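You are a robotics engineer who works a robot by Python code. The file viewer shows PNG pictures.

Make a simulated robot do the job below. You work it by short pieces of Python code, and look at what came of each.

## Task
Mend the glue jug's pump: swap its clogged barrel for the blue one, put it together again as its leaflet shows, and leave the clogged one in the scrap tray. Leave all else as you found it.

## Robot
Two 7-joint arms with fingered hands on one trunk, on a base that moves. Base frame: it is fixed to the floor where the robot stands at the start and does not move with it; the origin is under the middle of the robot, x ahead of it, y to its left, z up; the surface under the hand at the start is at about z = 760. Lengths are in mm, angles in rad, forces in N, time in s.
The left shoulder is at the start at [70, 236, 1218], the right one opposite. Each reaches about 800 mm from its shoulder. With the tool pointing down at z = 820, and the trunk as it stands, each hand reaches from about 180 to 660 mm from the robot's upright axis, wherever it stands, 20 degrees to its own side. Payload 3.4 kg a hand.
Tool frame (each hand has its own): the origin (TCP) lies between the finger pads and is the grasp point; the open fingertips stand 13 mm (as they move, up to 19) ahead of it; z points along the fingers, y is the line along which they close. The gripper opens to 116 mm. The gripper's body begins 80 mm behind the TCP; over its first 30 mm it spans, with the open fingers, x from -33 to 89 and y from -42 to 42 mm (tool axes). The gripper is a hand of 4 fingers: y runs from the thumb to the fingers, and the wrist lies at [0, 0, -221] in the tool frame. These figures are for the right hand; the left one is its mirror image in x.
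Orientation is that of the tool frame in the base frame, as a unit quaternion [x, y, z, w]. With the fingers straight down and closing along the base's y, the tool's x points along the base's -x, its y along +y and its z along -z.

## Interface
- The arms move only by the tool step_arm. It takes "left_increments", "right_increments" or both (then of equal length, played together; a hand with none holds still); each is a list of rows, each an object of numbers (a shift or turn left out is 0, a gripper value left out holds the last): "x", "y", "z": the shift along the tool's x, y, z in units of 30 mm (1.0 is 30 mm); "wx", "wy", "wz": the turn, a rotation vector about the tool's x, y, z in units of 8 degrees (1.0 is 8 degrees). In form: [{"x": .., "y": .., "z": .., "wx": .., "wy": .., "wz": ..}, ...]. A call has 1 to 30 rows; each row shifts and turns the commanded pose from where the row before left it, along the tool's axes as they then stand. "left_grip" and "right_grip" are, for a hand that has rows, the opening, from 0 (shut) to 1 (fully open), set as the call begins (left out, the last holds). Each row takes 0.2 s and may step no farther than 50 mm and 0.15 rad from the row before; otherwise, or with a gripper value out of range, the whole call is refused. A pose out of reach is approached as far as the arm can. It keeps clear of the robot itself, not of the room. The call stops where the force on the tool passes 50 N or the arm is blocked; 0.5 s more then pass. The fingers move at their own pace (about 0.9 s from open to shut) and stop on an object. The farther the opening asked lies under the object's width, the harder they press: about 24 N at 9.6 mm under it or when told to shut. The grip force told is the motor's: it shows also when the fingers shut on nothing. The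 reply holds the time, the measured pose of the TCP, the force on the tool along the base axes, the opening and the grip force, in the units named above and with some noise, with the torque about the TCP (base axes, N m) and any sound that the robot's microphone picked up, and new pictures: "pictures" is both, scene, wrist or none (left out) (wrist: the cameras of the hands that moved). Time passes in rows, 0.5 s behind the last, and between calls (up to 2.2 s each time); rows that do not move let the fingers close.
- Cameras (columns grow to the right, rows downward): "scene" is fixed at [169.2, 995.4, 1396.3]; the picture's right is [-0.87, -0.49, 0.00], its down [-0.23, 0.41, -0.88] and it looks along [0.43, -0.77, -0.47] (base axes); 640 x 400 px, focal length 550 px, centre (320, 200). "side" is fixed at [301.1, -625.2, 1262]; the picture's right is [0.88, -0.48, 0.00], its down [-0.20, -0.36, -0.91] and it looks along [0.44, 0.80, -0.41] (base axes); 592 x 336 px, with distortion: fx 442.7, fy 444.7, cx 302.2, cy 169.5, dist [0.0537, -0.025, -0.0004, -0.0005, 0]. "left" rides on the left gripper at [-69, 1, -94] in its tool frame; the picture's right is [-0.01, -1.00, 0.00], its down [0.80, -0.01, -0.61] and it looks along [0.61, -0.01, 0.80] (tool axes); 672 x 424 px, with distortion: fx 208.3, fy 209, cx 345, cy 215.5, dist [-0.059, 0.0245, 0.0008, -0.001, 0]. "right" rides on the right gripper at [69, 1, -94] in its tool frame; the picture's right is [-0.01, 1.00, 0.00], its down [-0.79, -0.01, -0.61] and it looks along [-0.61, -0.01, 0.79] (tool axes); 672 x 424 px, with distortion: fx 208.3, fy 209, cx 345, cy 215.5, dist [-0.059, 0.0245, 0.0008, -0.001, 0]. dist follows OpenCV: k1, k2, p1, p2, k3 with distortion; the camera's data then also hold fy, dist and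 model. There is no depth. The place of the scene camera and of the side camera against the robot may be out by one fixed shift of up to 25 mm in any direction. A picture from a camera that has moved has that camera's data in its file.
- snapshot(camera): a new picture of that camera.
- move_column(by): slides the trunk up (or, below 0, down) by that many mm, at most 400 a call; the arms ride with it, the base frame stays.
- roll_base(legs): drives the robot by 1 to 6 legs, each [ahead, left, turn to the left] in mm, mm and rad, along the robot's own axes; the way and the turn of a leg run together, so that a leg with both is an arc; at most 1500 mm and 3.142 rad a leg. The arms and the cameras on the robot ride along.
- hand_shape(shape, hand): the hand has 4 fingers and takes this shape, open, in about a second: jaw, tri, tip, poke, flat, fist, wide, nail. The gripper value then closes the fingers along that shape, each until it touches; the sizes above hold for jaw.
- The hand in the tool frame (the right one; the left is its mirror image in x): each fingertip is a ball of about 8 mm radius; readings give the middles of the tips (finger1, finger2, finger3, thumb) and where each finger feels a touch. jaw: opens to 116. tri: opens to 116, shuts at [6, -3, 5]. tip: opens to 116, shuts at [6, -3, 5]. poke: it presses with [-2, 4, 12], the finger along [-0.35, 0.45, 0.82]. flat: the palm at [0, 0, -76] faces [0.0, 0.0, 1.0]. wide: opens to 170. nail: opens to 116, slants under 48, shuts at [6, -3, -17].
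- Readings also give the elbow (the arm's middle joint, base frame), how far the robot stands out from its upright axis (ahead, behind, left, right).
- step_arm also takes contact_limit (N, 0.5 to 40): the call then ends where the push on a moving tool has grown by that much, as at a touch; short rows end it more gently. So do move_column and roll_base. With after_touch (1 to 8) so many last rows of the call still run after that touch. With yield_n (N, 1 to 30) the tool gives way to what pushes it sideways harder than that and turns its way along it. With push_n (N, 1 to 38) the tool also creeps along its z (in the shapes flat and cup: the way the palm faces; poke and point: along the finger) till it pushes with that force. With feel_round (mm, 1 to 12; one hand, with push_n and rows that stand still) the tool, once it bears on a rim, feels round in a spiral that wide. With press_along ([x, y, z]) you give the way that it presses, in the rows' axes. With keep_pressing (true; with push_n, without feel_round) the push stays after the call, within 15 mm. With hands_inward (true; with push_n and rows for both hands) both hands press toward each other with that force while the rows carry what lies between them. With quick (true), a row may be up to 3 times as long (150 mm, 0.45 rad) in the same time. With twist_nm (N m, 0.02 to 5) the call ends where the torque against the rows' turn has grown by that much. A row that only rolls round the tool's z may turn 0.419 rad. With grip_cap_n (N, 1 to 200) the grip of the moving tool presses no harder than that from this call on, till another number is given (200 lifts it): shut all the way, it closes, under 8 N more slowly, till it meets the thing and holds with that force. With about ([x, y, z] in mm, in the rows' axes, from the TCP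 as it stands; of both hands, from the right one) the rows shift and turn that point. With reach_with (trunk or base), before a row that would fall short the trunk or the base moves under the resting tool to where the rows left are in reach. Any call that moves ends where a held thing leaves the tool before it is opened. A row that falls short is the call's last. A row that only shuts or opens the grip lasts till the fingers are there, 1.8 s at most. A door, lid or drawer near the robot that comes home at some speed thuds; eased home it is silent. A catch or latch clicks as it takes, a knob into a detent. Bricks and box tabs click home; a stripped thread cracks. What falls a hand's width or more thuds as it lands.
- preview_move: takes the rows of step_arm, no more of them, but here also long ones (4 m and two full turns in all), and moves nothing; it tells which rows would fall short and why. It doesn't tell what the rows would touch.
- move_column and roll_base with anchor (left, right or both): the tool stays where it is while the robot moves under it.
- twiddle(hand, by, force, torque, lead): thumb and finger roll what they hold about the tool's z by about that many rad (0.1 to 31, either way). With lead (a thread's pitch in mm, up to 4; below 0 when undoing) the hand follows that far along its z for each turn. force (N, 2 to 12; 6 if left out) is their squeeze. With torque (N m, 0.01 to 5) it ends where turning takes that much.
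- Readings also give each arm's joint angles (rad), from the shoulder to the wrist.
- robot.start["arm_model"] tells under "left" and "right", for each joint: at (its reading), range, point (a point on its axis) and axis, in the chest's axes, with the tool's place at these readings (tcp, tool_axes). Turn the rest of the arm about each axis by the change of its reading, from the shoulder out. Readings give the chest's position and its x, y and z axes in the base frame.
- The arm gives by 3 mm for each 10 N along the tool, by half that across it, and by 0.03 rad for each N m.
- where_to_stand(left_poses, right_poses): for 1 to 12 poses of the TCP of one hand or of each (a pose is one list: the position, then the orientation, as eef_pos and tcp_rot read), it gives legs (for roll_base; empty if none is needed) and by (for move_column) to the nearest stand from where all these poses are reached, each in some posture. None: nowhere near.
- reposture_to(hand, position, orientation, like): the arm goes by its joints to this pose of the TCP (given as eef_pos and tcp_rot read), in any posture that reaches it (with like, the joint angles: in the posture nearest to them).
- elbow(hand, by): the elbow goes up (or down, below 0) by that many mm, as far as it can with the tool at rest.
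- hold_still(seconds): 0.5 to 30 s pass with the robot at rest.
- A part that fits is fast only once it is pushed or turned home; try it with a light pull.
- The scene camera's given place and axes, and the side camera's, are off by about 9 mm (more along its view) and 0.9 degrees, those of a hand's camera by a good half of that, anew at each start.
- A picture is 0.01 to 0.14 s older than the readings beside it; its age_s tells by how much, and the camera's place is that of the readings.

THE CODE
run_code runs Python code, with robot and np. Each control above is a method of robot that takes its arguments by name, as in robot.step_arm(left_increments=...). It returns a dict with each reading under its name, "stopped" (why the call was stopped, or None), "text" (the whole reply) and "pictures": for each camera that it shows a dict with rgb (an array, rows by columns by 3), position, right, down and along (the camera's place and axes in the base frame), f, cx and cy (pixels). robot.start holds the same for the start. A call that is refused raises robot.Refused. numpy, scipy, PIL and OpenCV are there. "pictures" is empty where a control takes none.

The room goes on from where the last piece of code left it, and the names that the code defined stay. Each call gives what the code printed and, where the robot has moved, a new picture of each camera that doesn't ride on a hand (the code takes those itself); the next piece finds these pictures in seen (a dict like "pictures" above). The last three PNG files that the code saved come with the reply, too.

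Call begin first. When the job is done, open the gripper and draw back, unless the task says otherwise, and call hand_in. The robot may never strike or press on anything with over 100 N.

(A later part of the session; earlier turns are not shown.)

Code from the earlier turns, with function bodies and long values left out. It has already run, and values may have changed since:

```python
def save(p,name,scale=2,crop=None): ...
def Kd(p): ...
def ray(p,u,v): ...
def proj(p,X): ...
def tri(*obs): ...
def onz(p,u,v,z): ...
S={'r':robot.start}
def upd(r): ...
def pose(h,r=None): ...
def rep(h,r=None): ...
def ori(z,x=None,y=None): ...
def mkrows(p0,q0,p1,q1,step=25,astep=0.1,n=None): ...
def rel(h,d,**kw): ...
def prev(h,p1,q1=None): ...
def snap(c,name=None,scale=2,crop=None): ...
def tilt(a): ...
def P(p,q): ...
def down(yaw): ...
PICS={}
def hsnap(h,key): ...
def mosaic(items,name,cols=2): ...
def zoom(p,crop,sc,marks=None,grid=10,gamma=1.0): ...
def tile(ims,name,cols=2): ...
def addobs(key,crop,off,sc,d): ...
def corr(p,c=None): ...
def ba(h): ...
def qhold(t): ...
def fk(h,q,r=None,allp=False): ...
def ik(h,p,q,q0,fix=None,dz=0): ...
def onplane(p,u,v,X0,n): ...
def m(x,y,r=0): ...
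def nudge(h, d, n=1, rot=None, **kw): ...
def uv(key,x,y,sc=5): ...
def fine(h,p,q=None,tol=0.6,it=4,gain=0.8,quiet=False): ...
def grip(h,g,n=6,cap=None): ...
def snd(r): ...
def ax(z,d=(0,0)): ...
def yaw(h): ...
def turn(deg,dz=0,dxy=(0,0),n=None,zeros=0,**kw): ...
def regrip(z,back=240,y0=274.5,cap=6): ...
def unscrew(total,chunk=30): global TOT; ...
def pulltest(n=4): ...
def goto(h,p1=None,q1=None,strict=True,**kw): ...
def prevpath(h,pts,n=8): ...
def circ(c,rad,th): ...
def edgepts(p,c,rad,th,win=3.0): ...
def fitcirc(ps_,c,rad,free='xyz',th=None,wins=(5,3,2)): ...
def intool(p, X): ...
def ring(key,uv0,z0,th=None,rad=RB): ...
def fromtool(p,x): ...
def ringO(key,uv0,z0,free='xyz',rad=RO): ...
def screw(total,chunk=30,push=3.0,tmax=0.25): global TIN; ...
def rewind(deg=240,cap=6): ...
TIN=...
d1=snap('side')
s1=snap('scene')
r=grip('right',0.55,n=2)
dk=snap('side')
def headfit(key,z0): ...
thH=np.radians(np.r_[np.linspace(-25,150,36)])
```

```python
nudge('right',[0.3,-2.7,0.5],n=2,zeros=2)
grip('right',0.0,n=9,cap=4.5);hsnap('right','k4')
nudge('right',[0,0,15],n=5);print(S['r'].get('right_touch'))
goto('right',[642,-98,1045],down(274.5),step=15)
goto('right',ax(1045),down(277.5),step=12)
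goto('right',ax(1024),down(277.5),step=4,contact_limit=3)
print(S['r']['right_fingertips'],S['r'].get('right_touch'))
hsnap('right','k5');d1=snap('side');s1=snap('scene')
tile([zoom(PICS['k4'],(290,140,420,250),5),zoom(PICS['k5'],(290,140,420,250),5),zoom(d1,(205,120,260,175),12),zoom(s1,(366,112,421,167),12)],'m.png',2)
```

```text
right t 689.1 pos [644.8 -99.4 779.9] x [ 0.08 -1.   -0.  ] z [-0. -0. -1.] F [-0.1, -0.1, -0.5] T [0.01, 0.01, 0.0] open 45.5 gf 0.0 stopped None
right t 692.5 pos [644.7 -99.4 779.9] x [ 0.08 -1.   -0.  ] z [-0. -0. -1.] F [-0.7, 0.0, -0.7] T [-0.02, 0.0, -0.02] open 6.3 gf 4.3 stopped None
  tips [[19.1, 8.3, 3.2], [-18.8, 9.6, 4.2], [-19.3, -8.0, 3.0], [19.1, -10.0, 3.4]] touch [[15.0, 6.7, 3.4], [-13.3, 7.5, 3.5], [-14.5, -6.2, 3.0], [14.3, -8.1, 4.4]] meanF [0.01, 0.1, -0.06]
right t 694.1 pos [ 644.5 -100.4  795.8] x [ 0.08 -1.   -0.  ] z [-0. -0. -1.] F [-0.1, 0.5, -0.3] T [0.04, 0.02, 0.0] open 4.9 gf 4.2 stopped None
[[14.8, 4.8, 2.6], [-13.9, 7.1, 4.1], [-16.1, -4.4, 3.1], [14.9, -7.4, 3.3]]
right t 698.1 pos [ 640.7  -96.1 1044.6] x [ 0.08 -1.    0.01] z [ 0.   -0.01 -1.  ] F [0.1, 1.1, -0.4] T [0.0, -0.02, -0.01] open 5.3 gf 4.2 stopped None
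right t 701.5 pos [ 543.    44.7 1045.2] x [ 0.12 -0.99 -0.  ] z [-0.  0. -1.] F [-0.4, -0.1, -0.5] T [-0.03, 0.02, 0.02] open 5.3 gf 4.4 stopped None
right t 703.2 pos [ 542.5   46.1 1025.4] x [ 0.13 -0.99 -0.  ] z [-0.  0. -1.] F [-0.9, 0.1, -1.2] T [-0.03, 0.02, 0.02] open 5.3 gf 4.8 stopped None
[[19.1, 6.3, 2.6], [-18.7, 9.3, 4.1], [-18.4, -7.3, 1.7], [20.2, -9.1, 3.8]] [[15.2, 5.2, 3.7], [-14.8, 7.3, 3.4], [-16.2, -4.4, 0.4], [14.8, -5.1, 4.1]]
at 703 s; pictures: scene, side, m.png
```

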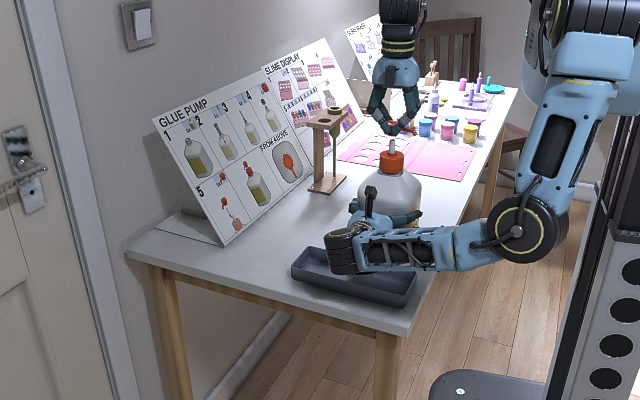

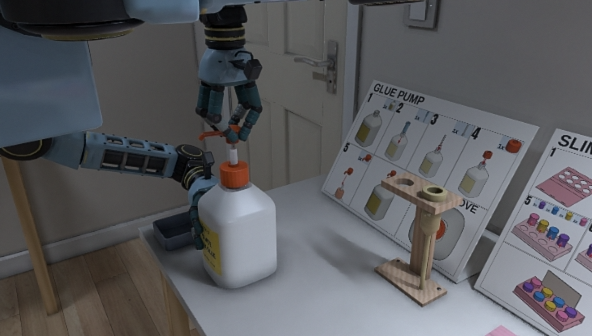

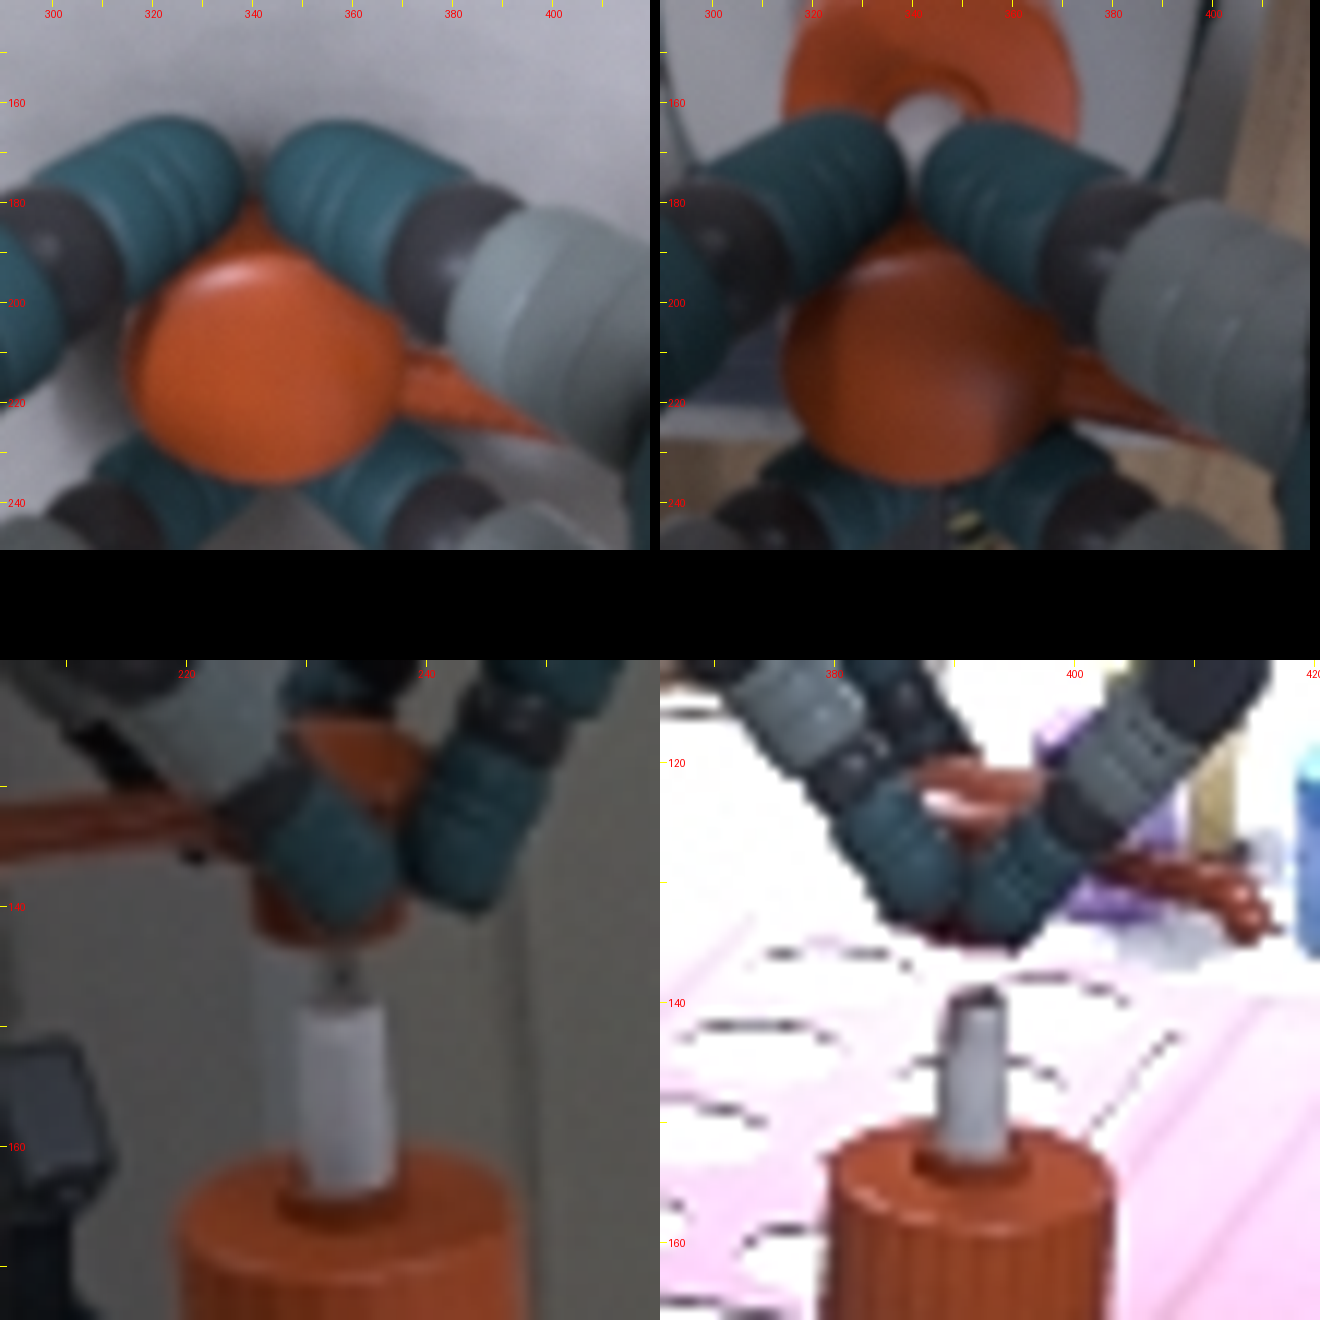

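```python
for z in (992,994,996):
    X=onz(corr(PICS['k0']),300+(1042-780)/6.5-.5,120+(1018-600)/6.5-.5,z);print(X,intool(PICS['k0'],X))
turn(8.5,dxy=(0.2,-1.6),dz=-4,n=3,zeros=2)
hsnap('right','k6');d1=snap('side');s1=snap('scene')
tile([zoom(PICS['k6'],(290,120,420,250),4.6),zoom(d1,(210,125,255,170),13),zoom(s1,(371,115,416,160),13)],'m.png',3)
```

```text
[542.99  47.32 992.  ] [-1.3  -2.01 31.84]
[543.02  46.24 994.  ] [-0.23 -1.94 29.84]
[543.04  45.16 996.  ] [ 0.85 -1.88 27.84]
yaw 286.2 [ 544.2   44.3 1021. ] F [0.6, 0.7, -0.2] T [-0.01, -0.03, 0.0] op 5.3 j7 1.6 | L F [-1.3, 1.9, -0.7] T [0.02, -0.01, -0.06] [541.2  65.8 836.8]
at 704 s; pictures: scene, side, m.png
```

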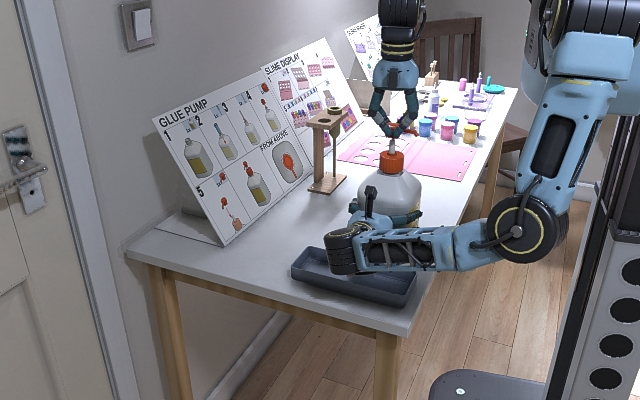

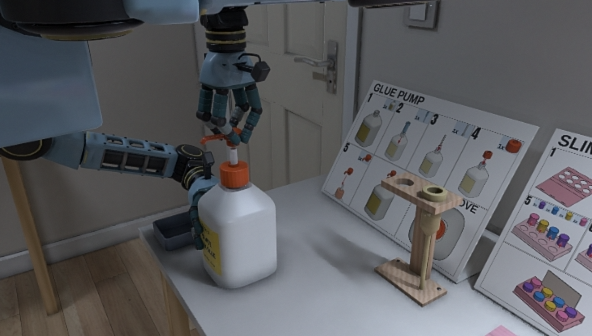

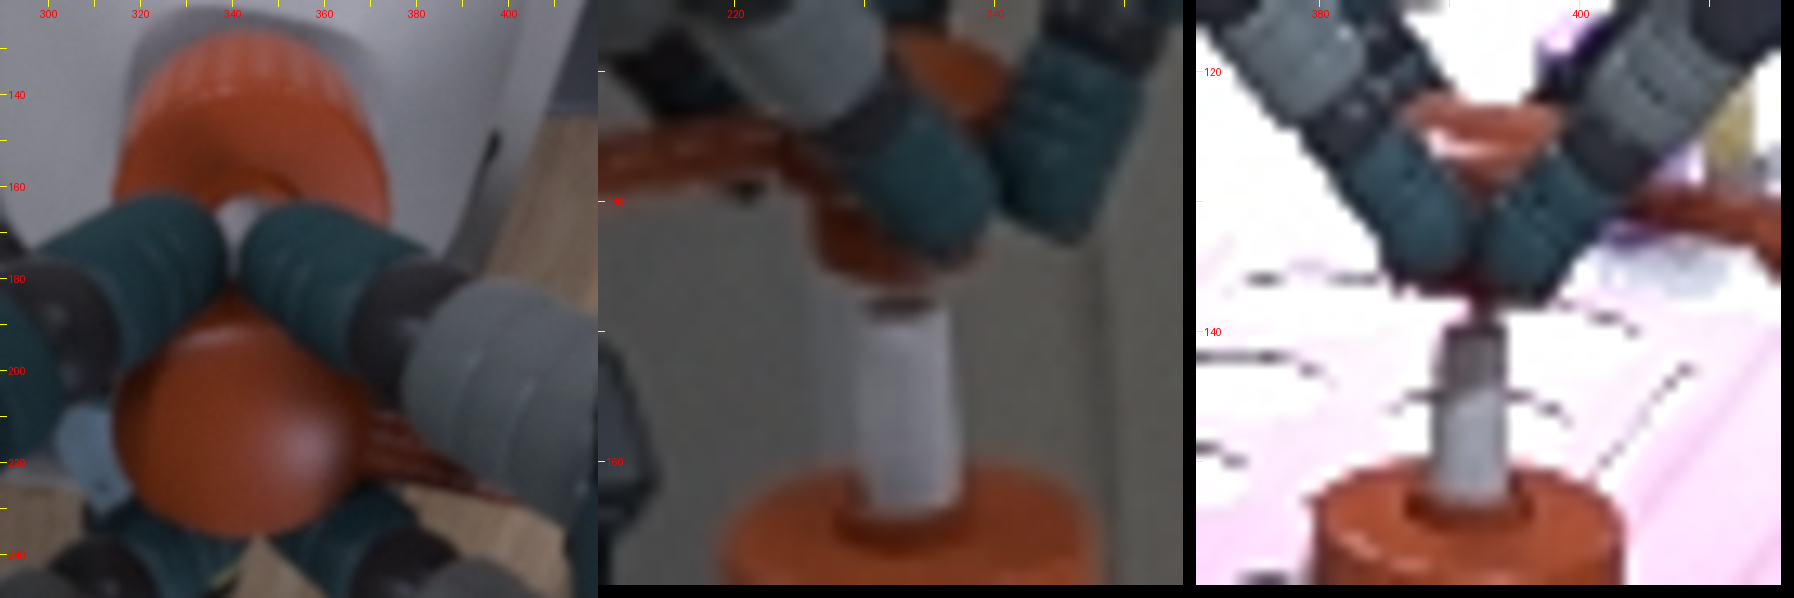

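```python
nudge('right',[0.2,-0.1,-2],zeros=1)
for i in range(16):
    F=np.array(S['r'].get('right_mean force') or S['r']['right_wrist_force'])
    r=nudge('right',np.r_[np.clip(0.1*F[:2],-0.3,0.3),-1.0],zeros=2,quiet=True);snd(r)
    print(pose('right')[0],r['right_mean force'],r['right_opening'],[t and t[2] for t in r.get('right_touch') or []])
    if r['right_mean force'][2]>6 or 'heard' in r['text']:break
hsnap('right','k7');d1=snap('side');s1=snap('scene')
tile([zoom(PICS['k7'],(290,120,420,250),4.6),zoom(d1,(210,125,255,170),13),zoom(s1,(371,115,416,160),13)],'m.png',3)
```

```text
right t 705.0 pos [ 542.8   45.3 1020.6] x [ 0.28 -0.96  0.  ] z [-0.01 -0.   -1.  ] F [-1.1, 0.5, 0.4] T [-0.02, 0.01, 0.0] open 5.3 gf 4.5 stopped None
[ 543.1   45.3 1017.3] [0.17, -0.35, -0.33] 5.3 [2.2, 3.3, 1.1, 4.2]
[ 542.7   43.7 1017.5] [-0.07, -0.06, 0.33] 5.3 [3.1, 3.4, 0.3, 4.2]
[ 542.5   44.9 1016.8] [-0.07, 0.06, -0.35] 5.3 [2.9, 4.2, 1.6, 3.8]
[ 542.9   44.2 1015.4] [-0.09, -0.08, 0.0] 5.3 [3.5, 3.9, 1.7, 3.4]
[ 542.9   44.2 1015.6] [0.01, 0.6, -0.13] 5.3 [2.9, 4.6, 1.6, 4.4]
[ 541.9   44.1 1014.8] [-0.27, -0.18, 0.23] 5.3 [3.9, 4.4, 0.9, 3.8]
[ 543.3   44.3 1012.5] [-0.86, -0.28, 1.43] 5.4 [2.6, 4.0, 1.0, 3.5]
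[ 542.8   44.2 1011.4] [-0.71, -1.1, 2.16] 5.4 [2.7, 3.8, 1.2, 4.1]
[ 543.    43.9 1010.9] [-0.51, -0.51, 3.11] 5.4 [3.6, 3.9, 1.3, 5.1]
[ 542.7   44.7 1011.2] [-0.13, -0.09, 3.46] 5.5 [2.6, 3.9, 1.4, 4.1]
[ 543.2   44.3 1009.9] [-0.58, -0.38, 4.33] 5.5 [3.2, 4.0, 1.6, 4.3]
[ 543.5   44.7 1009.6] [-0.89, -0.07, 5.43] 5.9 [3.2, 4.0, 2.1, 4.1]
[ 543.3   44.9 1009.2] [0.0, -0.94, 6.32] 5.9 [2.8, 3.9, 2.3, 4.0]
at 715 s; pictures: scene, side, m.png
```

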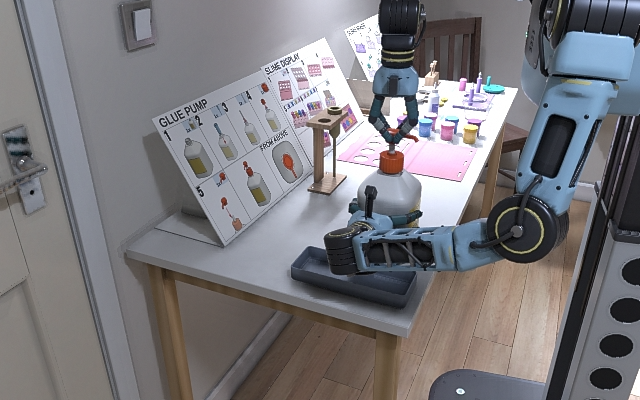

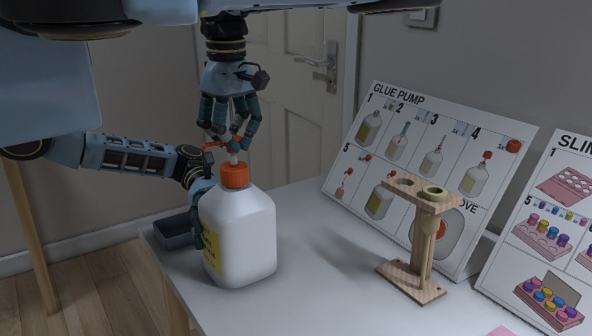

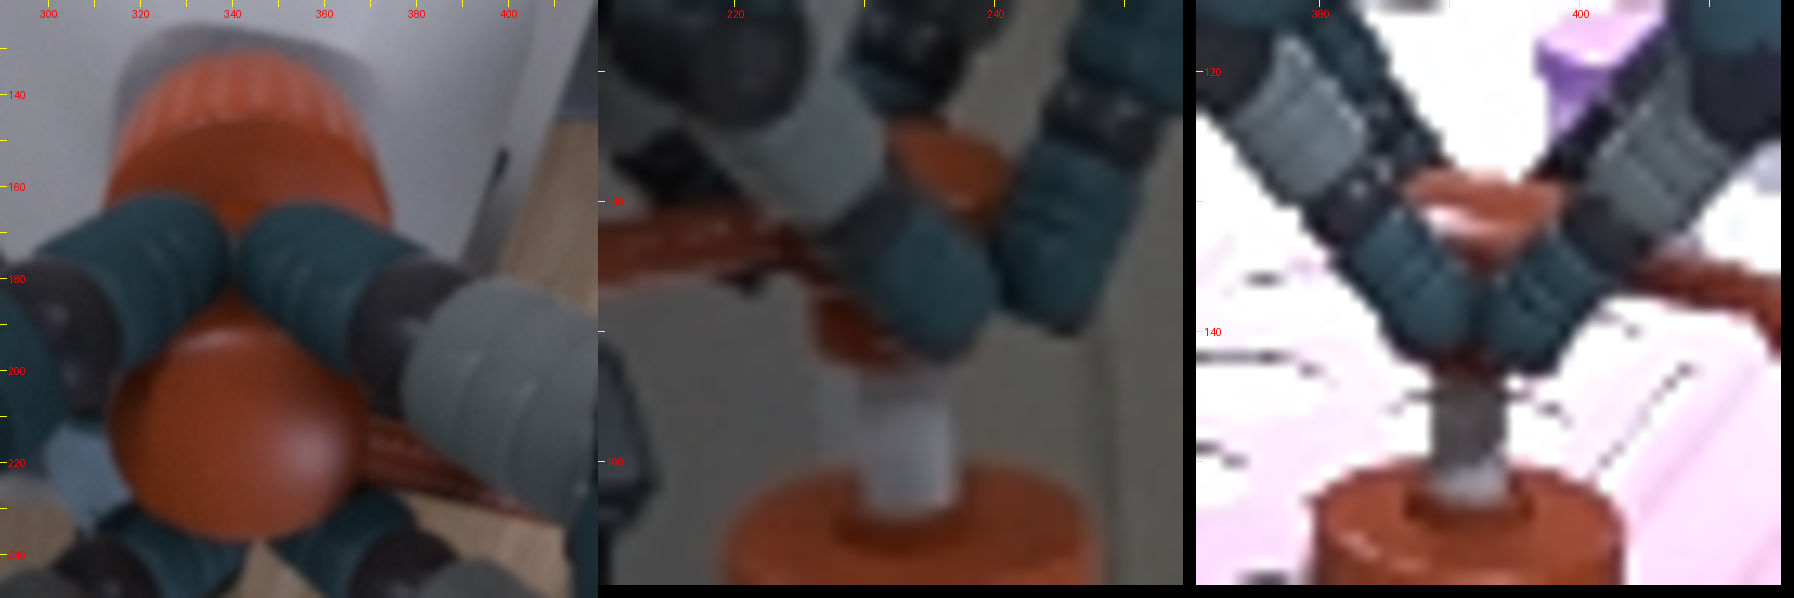

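```python
for i in range(10):
    F=np.array(S['r'].get('right_mean force') or S['r']['right_wrist_force'])
    r=nudge('right',np.r_[np.clip(0.1*F[:2],-0.3,0.3),-1.0],zeros=2,quiet=True);snd(r)
    print(pose('right')[0],r['right_mean force'],r['right_opening'],[t and t[2] for t in r.get('right_touch') or []],r['stopped'])
    if r['right_mean force'][2]>15 or 'heard' in r['text'] or r['stopped']:break
hsnap('right','k8');d1=snap('side');s1=snap('scene')
tile([zoom(PICS['k8'],(290,120,420,250),4.6),zoom(d1,(210,125,255,170),13),zoom(robot.start['pictures']['side'],(210,125,255,170),13)],'m.png',3)
```

```text
[ 542.9   45.2 1007.8] [-0.62, -1.4, 7.84] 5.7 [3.1, 3.2, 1.3, 4.2] None
[ 543.1   44.8 1007.3] [-0.85, -0.89, 8.06] 5.8 [3.1, 2.6, 2.7, 4.1] None
[ 543.1   43.4 1007. ] [0.38, -0.76, 8.87] 5.8 [3.2, 3.3, 2.2, 4.5] None
[ 542.4   44.3 1006.1] [0.07, -1.77, 10.74] 5.6 [3.5, 3.5, 1.9, 3.9] None
[ 542.8   44.1 1004.7] [-0.19, -0.69, 8.58] 5.7 [2.2, 3.0, 1.4, 4.0] None
  SOUND: heard: snap
[ 543.3   42.7 1002.9] [-0.81, -0.6, 8.24] 5.6 [2.9, 2.9, 1.8, 2.9] None
at 719 s; pictures: scene, side, m.png
```

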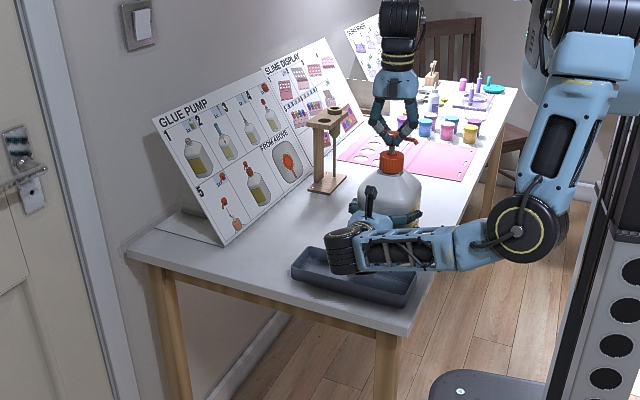

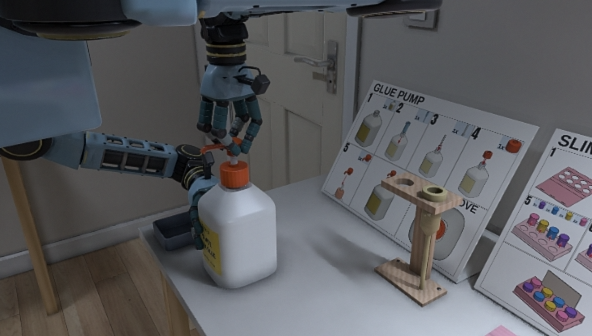

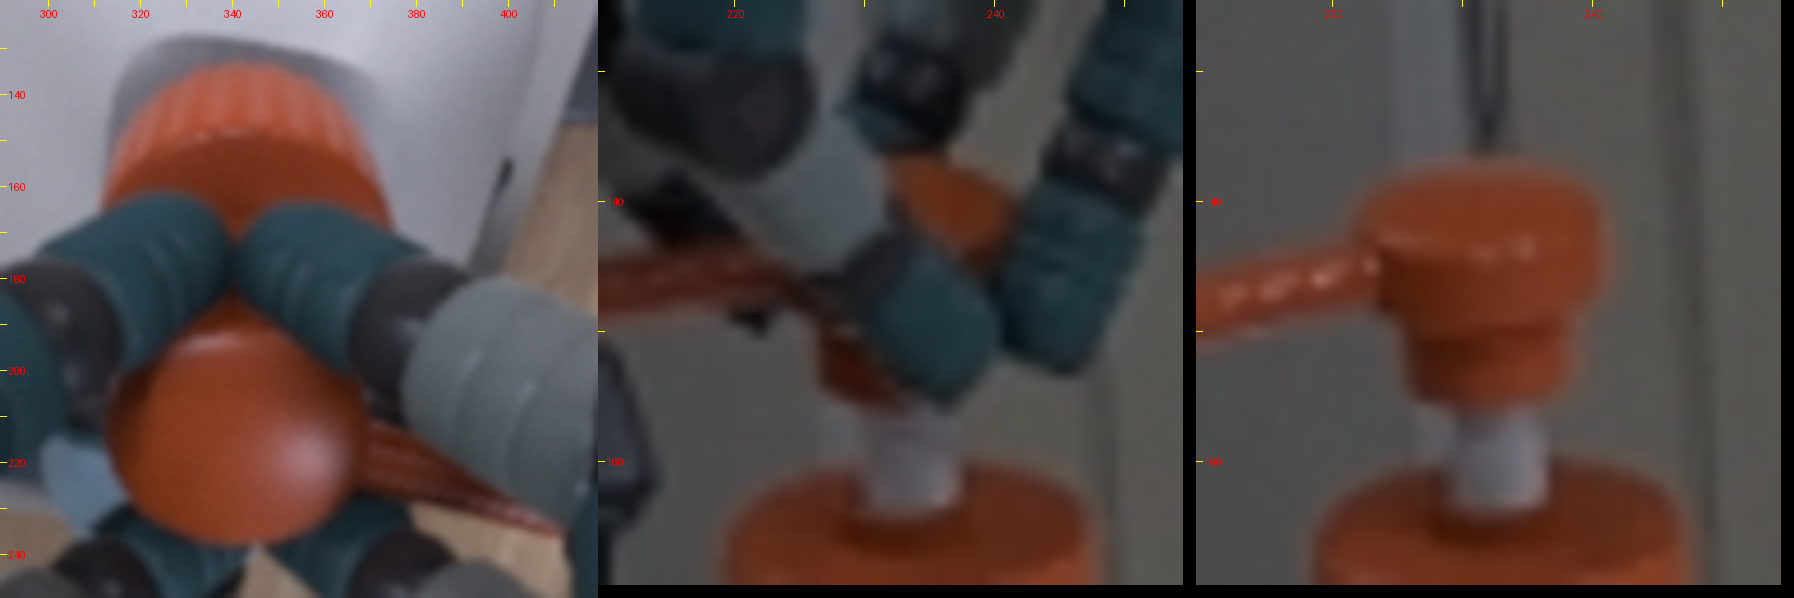

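```python
r=nudge('right',[0,0,-1.0],zeros=2);snd(r)
r=nudge('right',[0,0.5,16],n=8,zeros=2);snd(r)
d0=snap('side')
turn(6.5,n=2,zeros=1)
r=nudge('right',[0,0,-9],n=5,zeros=2)
for i in range(8):
    r=nudge('right',[0,0,-1.0],zeros=2);snd(r)
    if r['right_mean force'][2]>3:break
hsnap('right','k9');d1=snap('side')
tile([zoom(d0,(195,120,255,175),10),zoom(d1,(195,120,255,175),10),zoom(robot.start['pictures']['side'],(195,120,255,175),10)],'m.png',3)
```

```text
right t 719.8 pos [ 543.1   42.8 1002.4] x [ 0.28 -0.96  0.  ] z [-0. -0. -1.] F [-0.7, 0.0, 9.5] T [-0.05, 0.03, 0.03] open 5.7 gf 4.2 stopped None
right t 721.9 pos [ 542.9   44.4 1015.6] x [ 0.28 -0.96  0.  ] z [-0.01 -0.   -1.  ] F [0.4, -0.4, -1.1] T [-0.02, -0.01, -0.01] open 5.7 gf 4.7 stopped None
yaw 292.8 [ 543.4   45.3 1015.9] F [-0.5, -0.3, 0.1] T [-0.02, -0.01, 0.01] op 5.7 j7 1.491 | L F [-0.4, 2.9, 0.0] T [-0.04, -0.02, -0.04] [541.2  65.9 836.8] 
right t 724.6 pos [ 542.8   45.2 1006.5] x [ 0.39 -0.92  0.  ] z [-0. -0. -1.] F [-0.7, -1.3, 0.1] T [-0.06, 0.0, -0.01] open 5.7 gf 4.0 stopped None
right t 725.3 pos [ 542.8   45.5 1004.2] x [ 0.39 -0.92  0.  ] z [ 0. -0. -1.] F [0.4, 0.4, -1.0] T [0.01, 0.02, -0.03] open 5.7 gf 4.0 stopped None
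right t 726.1 pos [ 542.9   45.7 1003.7] x [ 0.39 -0.92  0.  ] z [-0. -0. -1.] F [-0.2, -1.2, 1.1] T [0.02, -0.02, 0.02] open 5.7 gf 4.3 stopped None
right t 726.8 pos [ 542.2   44.7 1003.7] x [ 0.39 -0.92  0.  ] z [-0. -0. -1.] F [-1.0, -2.3, 1.6] T [-0.03, -0.01, -0.02] open 5.7 gf 4.5 stopped None
right t 727.5 pos [ 542.2   44.8 1003.4] x [ 0.39 -0.92  0.  ] z [ 0. -0. -1.] F [-1.4, -2.3, 3.8] T [-0.05, 0.01, 0.0] open 5.7 gf 4.2 stopped None
right t 728.2 pos [ 542.3   44.6 1003.4] x [ 0.39 -0.92  0.  ] z [ 0. -0. -1.] F [-0.4, -1.0, 4.4] T [-0.06, 0.0, -0.01] open 5.7 gf 4.6 stopped None
at 728 s; pictures: scene, side, m.png
```

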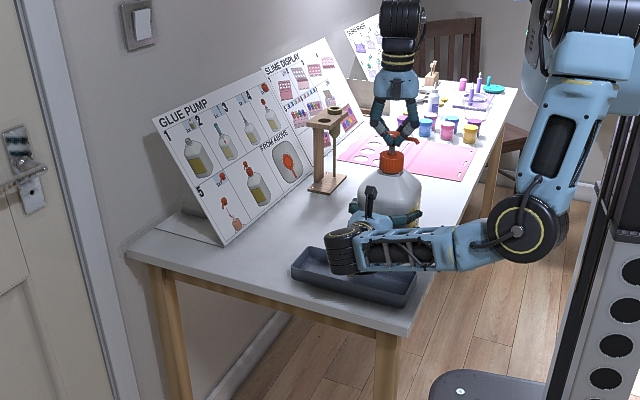

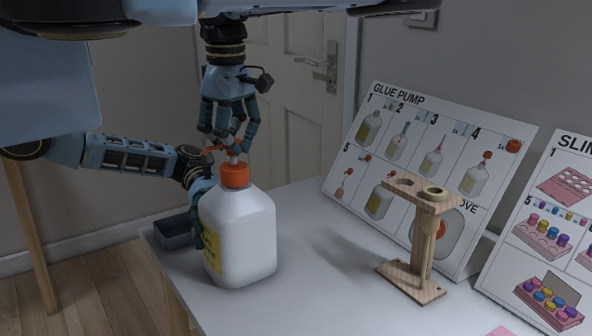

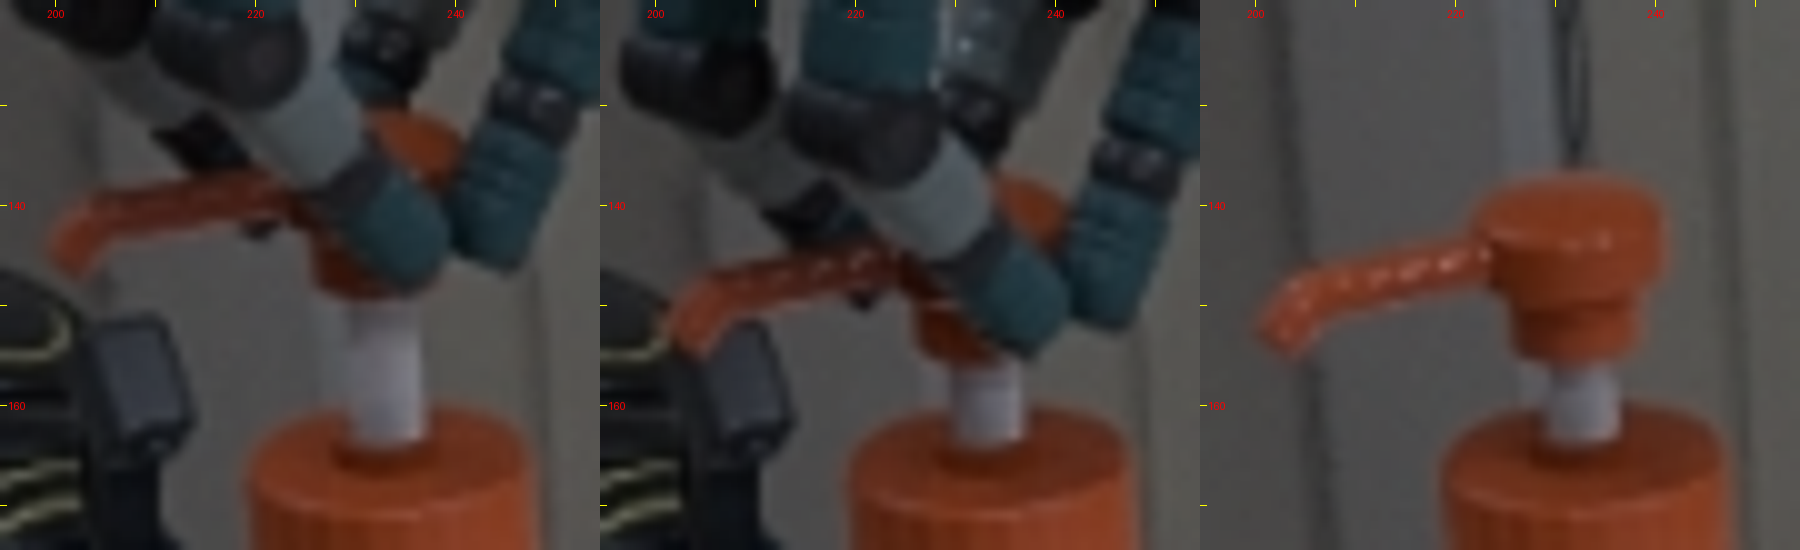

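```python
nudge('right',[0,-0.3,1.5],zeros=1)
grip('right',0.15,n=3,cap=6)
r=grip('right',0.4,n=3)
if not r.get('right_touch'):
    nudge('right',[0,0,40],n=8)
    goto('right',[542.4,44.2,1045],down(274.5))
    hsnap('right','f0');d1=snap('side')
    tile([zoom(PICS['f0'],(285,100,445,240),5),zoom(PICS['h274'],(285,100,445,240),5),zoom(d1,(195,130,255,195),10),zoom(robot.start['pictures']['side'],(195,130,255,195),10)],'m.png',2)
```

```text
right t 728.7 pos [ 542.5   44.3 1003.9] x [ 0.39 -0.92  0.  ] z [ 0. -0. -1.] F [-0.4, 0.2, 2.9] T [-0.01, -0.02, 0.02] open 5.7 gf 4.7 stopped None
right t 730.1 pos [ 541.9   45.  1001.9] x [ 0.39 -0.92  0.  ] z [-0. -0. -1.] F [-0.4, -0.4, -0.3] T [0.01, 0.03, -0.01] open 17.4 gf 0.1 stopped None
  tips [[19.5, 17.3, 4.7], [-18.9, 16.9, 4.2], [-18.8, -16.8, 4.8], [18.1, -16.6, 5.1]] touch None meanF [0.06, -0.21, 0.74]
right t 731.3 pos [ 542.    45.  1001.9] x [ 0.39 -0.92  0.  ] z [-0. -0. -1.] F [-0.4, 0.3, 0.7] T [0.02, -0.01, -0.02] open 45.6 gf 0.1 stopped None
  tips [[19.1, 31.3, 5.5], [-18.8, 30.6, 3.4], [-19.2, -30.4, 4.4], [19.1, -31.0, 5.0]] touch None meanF [-0.08, -0.27, 0.03]
right t 733.4 pos [ 542.6   44.4 1042.9] x [ 0.39 -0.92  0.  ] z [ 0. -0. -1.] F [0.3, 0.4, -0.4] T [0.03, 0.0, 0.0] open 45.6 gf 0.1 stopped None
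right t 734.7 pos [ 542.2   45.3 1044.1] x [ 0.08 -1.    0.  ] z [-0. -0. -1.] F [0.3, 0.0, -0.1] T [0.02, 0.02, -0.01] open 45.6 gf 0.0 stopped None
at 735 s; pictures: scene, side, m.png
```

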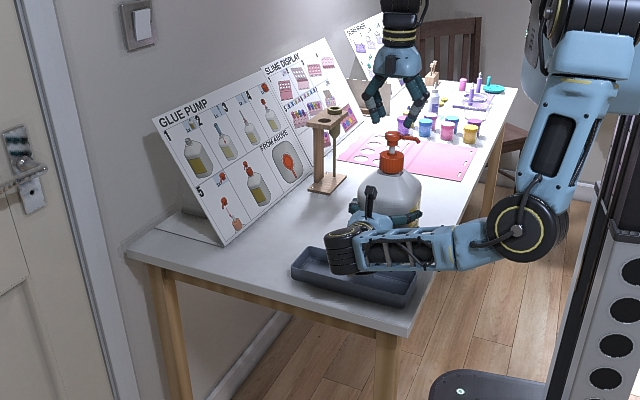

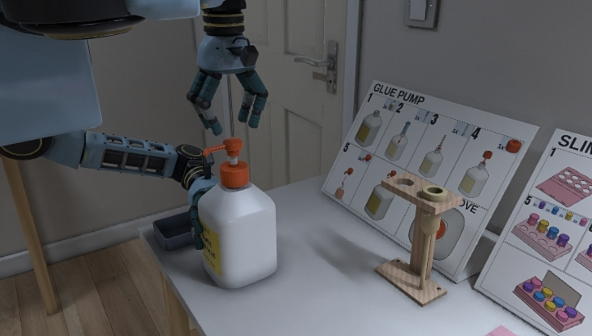

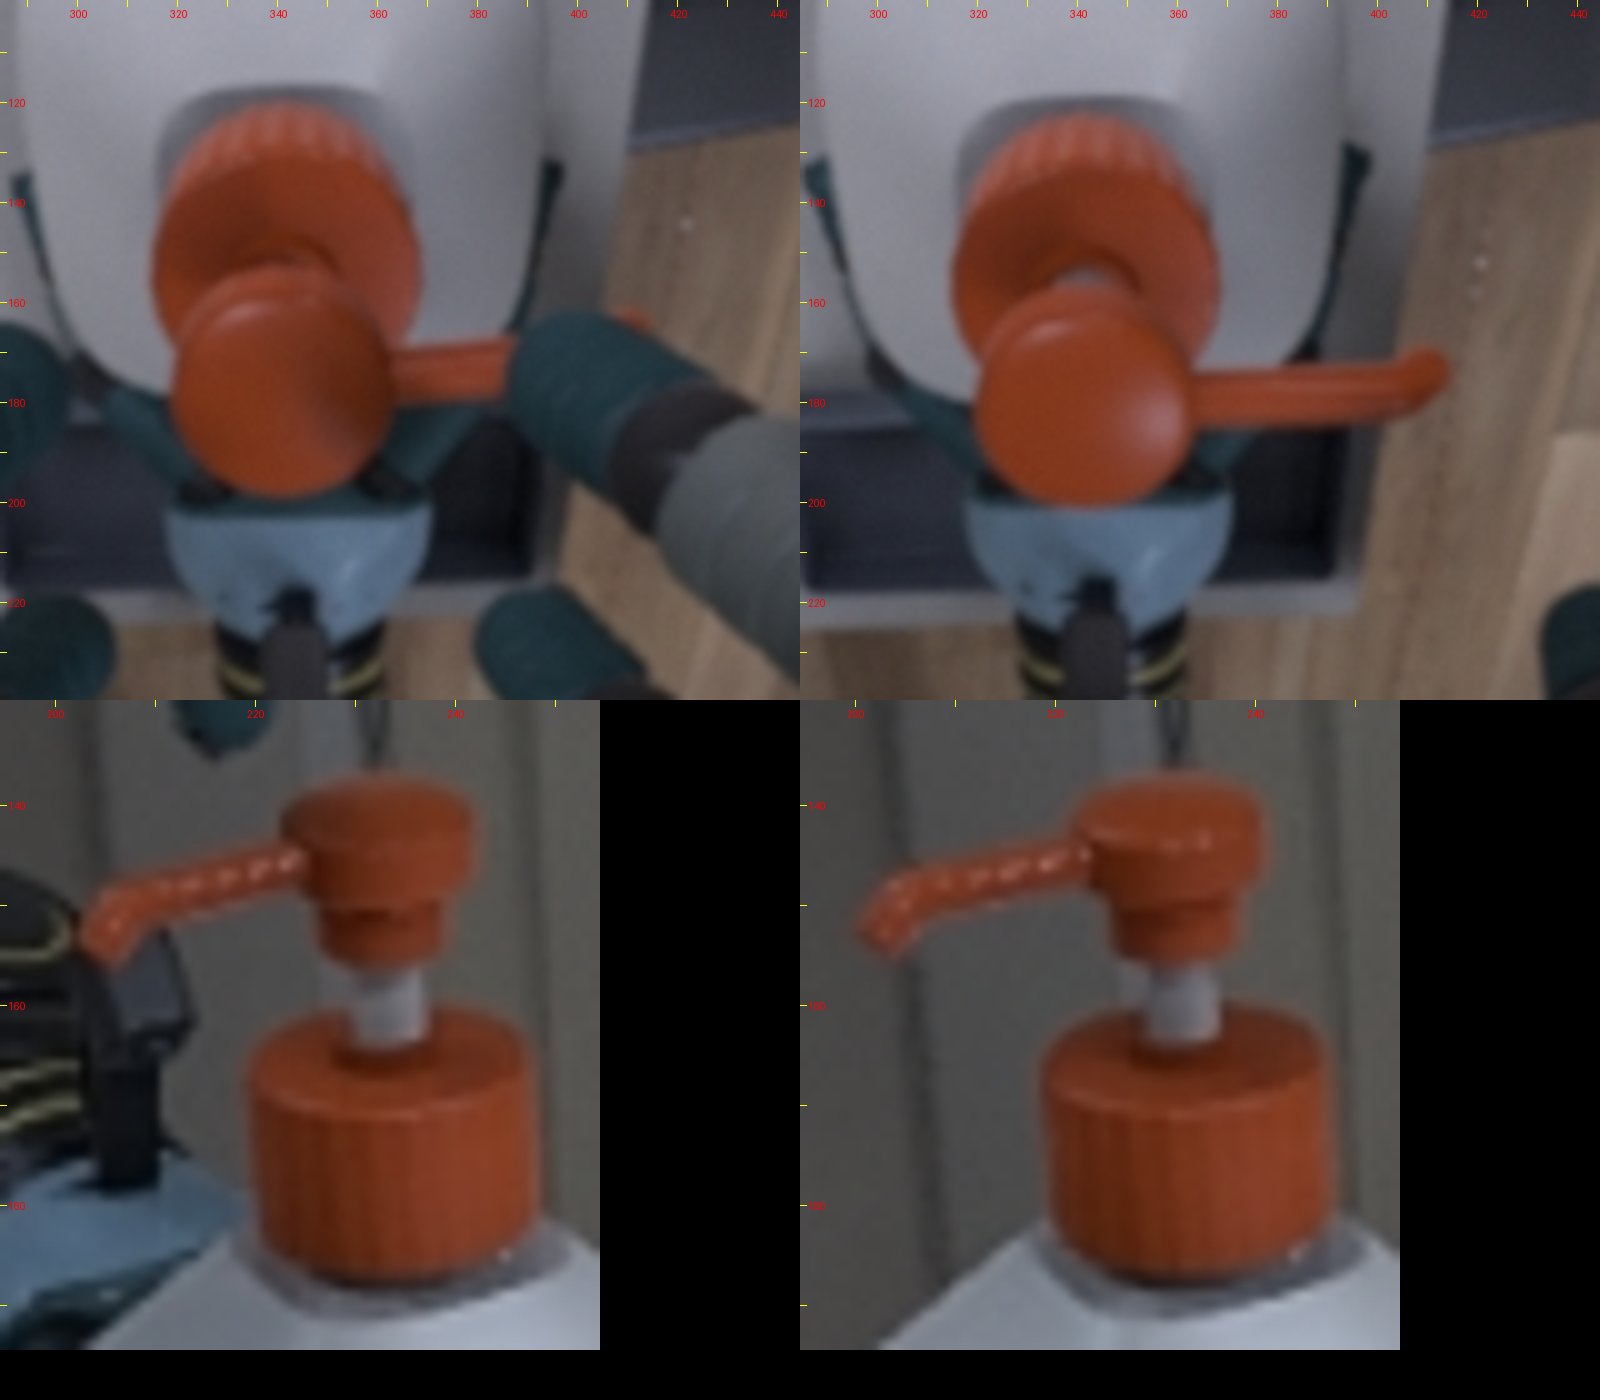

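```python
goto('right',[700,-130,1045],down(274.5))
r=upd(robot.step_arm(left_increments=[{}]*5,left_grip=1.0));rep('left');print(r.get('left_touch'))
goto('left',[535,140,855],qhold(12),step=8,contact_limit=5)
goto('left',[560,200,1000],qhold(12))
upd(robot.hand_shape(shape='jaw',hand='left'))
HO=np.array([665.,50.])
prevpath('left',[([HO[0]-8,HO[1]+110,1080],qhold(0)),([HO[0],HO[1],1080],qhold(0)),([560,220,1080],ori([0,0,-1],x=[1,0.08,0])),([491,199,783],ori([0,0,-1],x=[1,0.08,0]))],n=7)
prevpath('right',[([787,-177,959],down(274.5)),([787,-177,1170],down(274.5)),([*HO,1170],down(274.5)),([*HO,1126],down(274.5))],n=7)
```

```text
right t 737.3 pos [ 699.5 -132.1 1044.4] x [ 0.08 -1.   -0.  ] z [-0.  0. -1.] F [1.6, -0.1, -0.1] T [0.01, 0.0, 0.01] open 45.6 gf 0.1 stopped None
left t 739.2 pos [539.5  66.1 836.5] x [-0.02  0.21 -0.98] z [ 0.08 -0.98 -0.21] F [-0.5, 0.4, 0.0] T [0.01, -0.04, -0.03] open 169.0 gf 0.0 stopped None
None
left t 742.9 pos [535.7 140.2 854.6] x [-0.02  0.2  -0.98] z [ 0.07 -0.98 -0.21] F [0.0, -0.2, -0.5] T [0.01, 0.0, 0.02] open 169.0 gf 0.1 stopped None
left t 744.9 pos [ 559.9  199.  1000.6] x [-0.01  0.21 -0.98] z [ 0.07 -0.98 -0.21] F [-0.1, -0.5, 0.9] T [0.04, -0.02, 0.02] open 169.0 gf 0.0 stopped None
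every row is in reach
left fingertips at the last pose, as now bent (base frame): [[477.0, 130.0, 780.0], [515.0, 132.0, 780.0], [504.0, 267.0, 780.0], [466.0, 264.0, 779.0]]
every row is in reach
right fingertips at the last pose, as now bent (base frame): [[636.0, 29.0, 1120.0], [634.0, 67.0, 1121.0], [695.0, 72.0, 1120.0], [698.0, 34.0, 1120.0]]
at 746 s; pictures: scene, side
```

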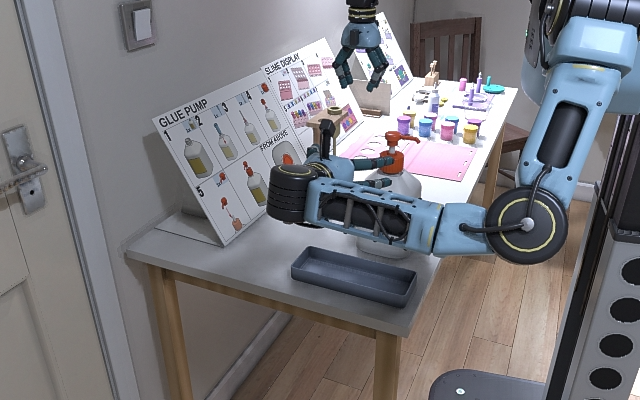

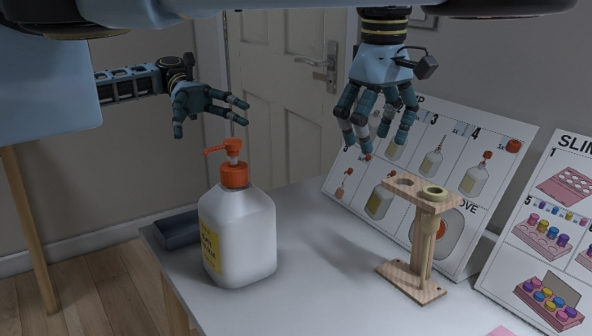

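```python
goto('left',[HO[0]-10,HO[1]+130,1080],qhold(0),grip=0.6)
goto('right',[787,-176.8,1000],down(274.5),grip=0.3)
goto('right',[787,-176.8,964],down(274.5),step=6,contact_limit=3)
hsnap('right','z0');c=ring('z0',(342,200),957);t=intool(PICS['z0'],c)
d=pose('right')[1].apply([t[0]+1.2,t[1]+0.2,0]);print(d)
nudge('right',[d[0],d[1],-(t[2]-5.0)],zeros=1)
grip('right',0.2,n=3)
for i in range(10):
    r=nudge('right',[0,0,-0.6],zeros=2,quiet=True)
    if r['right_mean force'][2]>1.0:break
rep('right');print(r.get('right_touch'))
hsnap('right','z1');ring('z1',(342,206),957)
save(PICS['z1'],'r.png',4,(270,140,420,280))
```

```text
left t 747.7 pos [ 655.5  180.4 1080.9] x [-0. -0. -1.] z [ 0.08 -1.    0.  ] F [-0.9, -0.1, 0.1] T [0.01, 0.05, -0.02] open 69.4 gf 0.0 stopped None
right t 750.0 pos [ 787.  -176.5  998.9] x [ 0.07 -1.   -0.  ] z [-0. -0. -1.] F [0.4, 0.4, -0.1] T [0.04, 0.0, 0.0] open 34.4 gf 0.1 stopped None
right t 752.1 pos [ 787.  -175.7  963.3] x [ 0.08 -1.   -0.  ] z [ 0.  0. -1.] F [-0.6, -0.5, -0.4] T [-0.01, -0.05, 0.01] open 34.7 gf 0.0 stopped None
z0 world [ 786.52 -175.88  958.31] res 0.21 tool [-0.63  0.51  7.23]
[-0.66 -0.62 -0.  ]
right t 752.7 pos [ 786.1 -177.   962.3] x [ 0.08 -1.   -0.  ] z [ 0.  0. -1.] F [0.0, 0.5, -1.4] T [0.03, 0.01, 0.01] open 34.7 gf 0.1 stopped None
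right t 753.9 pos [ 786.1 -177.3  962.1] x [ 0.08 -1.   -0.  ] z [ 0.  0. -1.] F [0.1, 0.0, 0.0] T [-0.01, 0.0, 0.04] open 23.7 gf 0.0 stopped None
  tips [[19.0, 19.8, 5.1], [-19.3, 19.8, 4.6], [-19.8, -19.1, 5.0], [19.1, -20.4, 4.1]] touch None meanF [0.18, -0.05, 0.15]
right t 757.4 pos [ 786.6 -177.1  959.9] x [ 0.08 -1.   -0.  ] z [ 0.  0. -1.] F [0.1, -0.5, 2.6] T [-0.02, 0.06, 0.02] open 24.2 gf 0.0 stopped None
[[19.7, 21.8, 14.1], [-18.1, 21.4, 14.8], None, None]
z1 world [ 785.13 -175.86  956.65] res 0.18 tool [-1.04 -0.5   2.64]
at 757 s; pictures: scene, side, r.png
```

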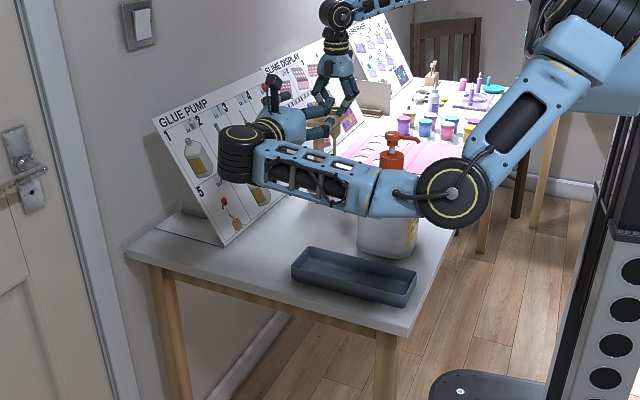

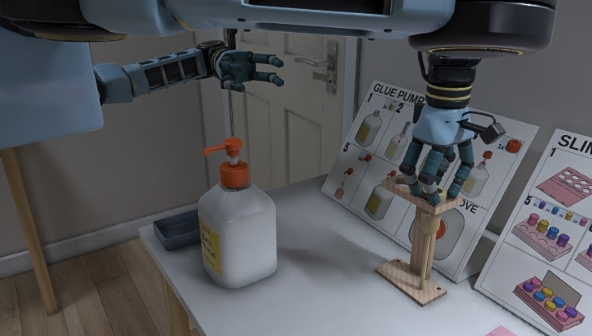

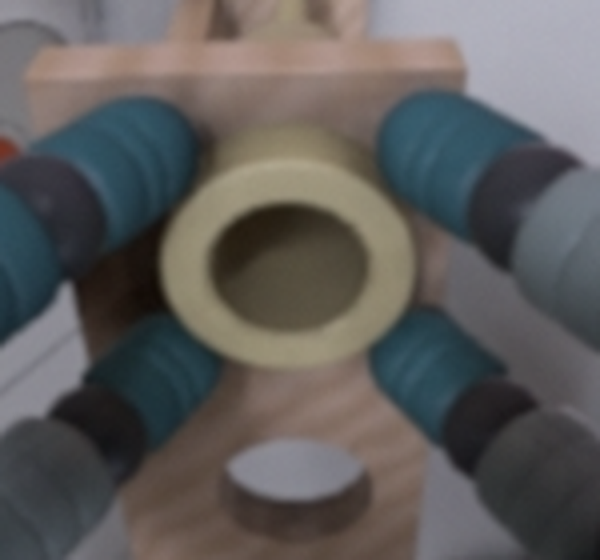

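```python
grip('right',0.0,n=7,cap=5)
r=nudge('right',[0,0,12],n=5,zeros=2)
hsnap('right','z2');c=ring('z2',(342,206),pose('right')[0][2]-3);t=intool(PICS['z2'],c)
assert t[2]<4.5 and all(x is not None for x in r['right_touch'])
r=nudge('right',[0,0,60],n=12,zeros=2)
hsnap('right','z3');c=ring('z3',(342,206),pose('right')[0][2]-3);t=intool(PICS['z3'],c)
assert t[2]<5 and all(x is not None for x in r['right_touch'])
goto('right',[786.5,-177,1172],down(274.5),step=10,contact_limit=3)
goto('right',[*HO,1172],down(274.5),step=12)
goto('right',[*HO,1126],down(274.5),step=10)
hsnap('left','ho0');save(PICS['ho0'],'l.png',2)
```

```text
right t 759.2 pos [ 787.  -176.6  959.5] x [ 0.08 -1.   -0.  ] z [ 0.  0. -1.] F [-1.5, 0.0, 2.4] T [0.04, 0.05, -0.03] open 17.8 gf 4.8 stopped None
  tips [[18.7, 15.1, 4.0], [-19.0, 15.3, 4.4], [-18.5, -15.5, 4.7], [19.1, -15.9, 3.6]] touch [[15.4, 12.5, 5.9], [-14.5, 11.7, 6.8], [-14.6, -10.5, 4.7], [13.7, -11.8, 4.1]] meanF [-0.56, -0.13, 2.26]
right t 760.7 pos [ 785.8 -176.6  970.2] x [ 0.08 -1.   -0.  ] z [ 0.  0. -1.] F [0.0, 0.6, -0.6] T [0.02, 0.0, 0.0] open 17.8 gf 5.4 stopped None
z2 world [ 786.61 -175.49  968.58] res 0.16 tool [-1.2  -0.48  2.79]
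right t 763.6 pos [ 786.6 -177.2 1031.7] x [ 0.08 -1.   -0.  ] z [ 0.  0. -1.] F [0.8, 0.2, -0.7] T [-0.01, -0.03, 0.03] open 17.8 gf 5.6 stopped None
z3 world [ 787.6  -174.98 1028.1 ] res 0.17 tool [-1.41 -0.33  3.03]
right t 769.9 pos [ 785.4 -177.5 1171. ] x [ 0.08 -1.   -0.  ] z [ 0.  0. -1.] F [-0.6, 0.1, -1.4] T [0.01, -0.03, -0.01] open 18.7 gf 4.8 stopped None
right t 775.4 pos [ 667.6   48.4 1171.9] x [ 0.07 -1.    0.01] z [-0.01 -0.01 -1.  ] F [0.1, -0.7, -0.3] T [0.01, -0.01, 0.03] open 17.6 gf 5.2 stopped None
right t 776.8 pos [ 664.5   50.7 1125.6] x [ 0.08 -1.    0.  ] z [ 0. -0. -1.] F [0.2, 0.4, -0.4] T [0.01, 0.0, 0.0] open 17.7 gf 5.4 stopped None
at 777 s; pictures: scene, side, l.png
```

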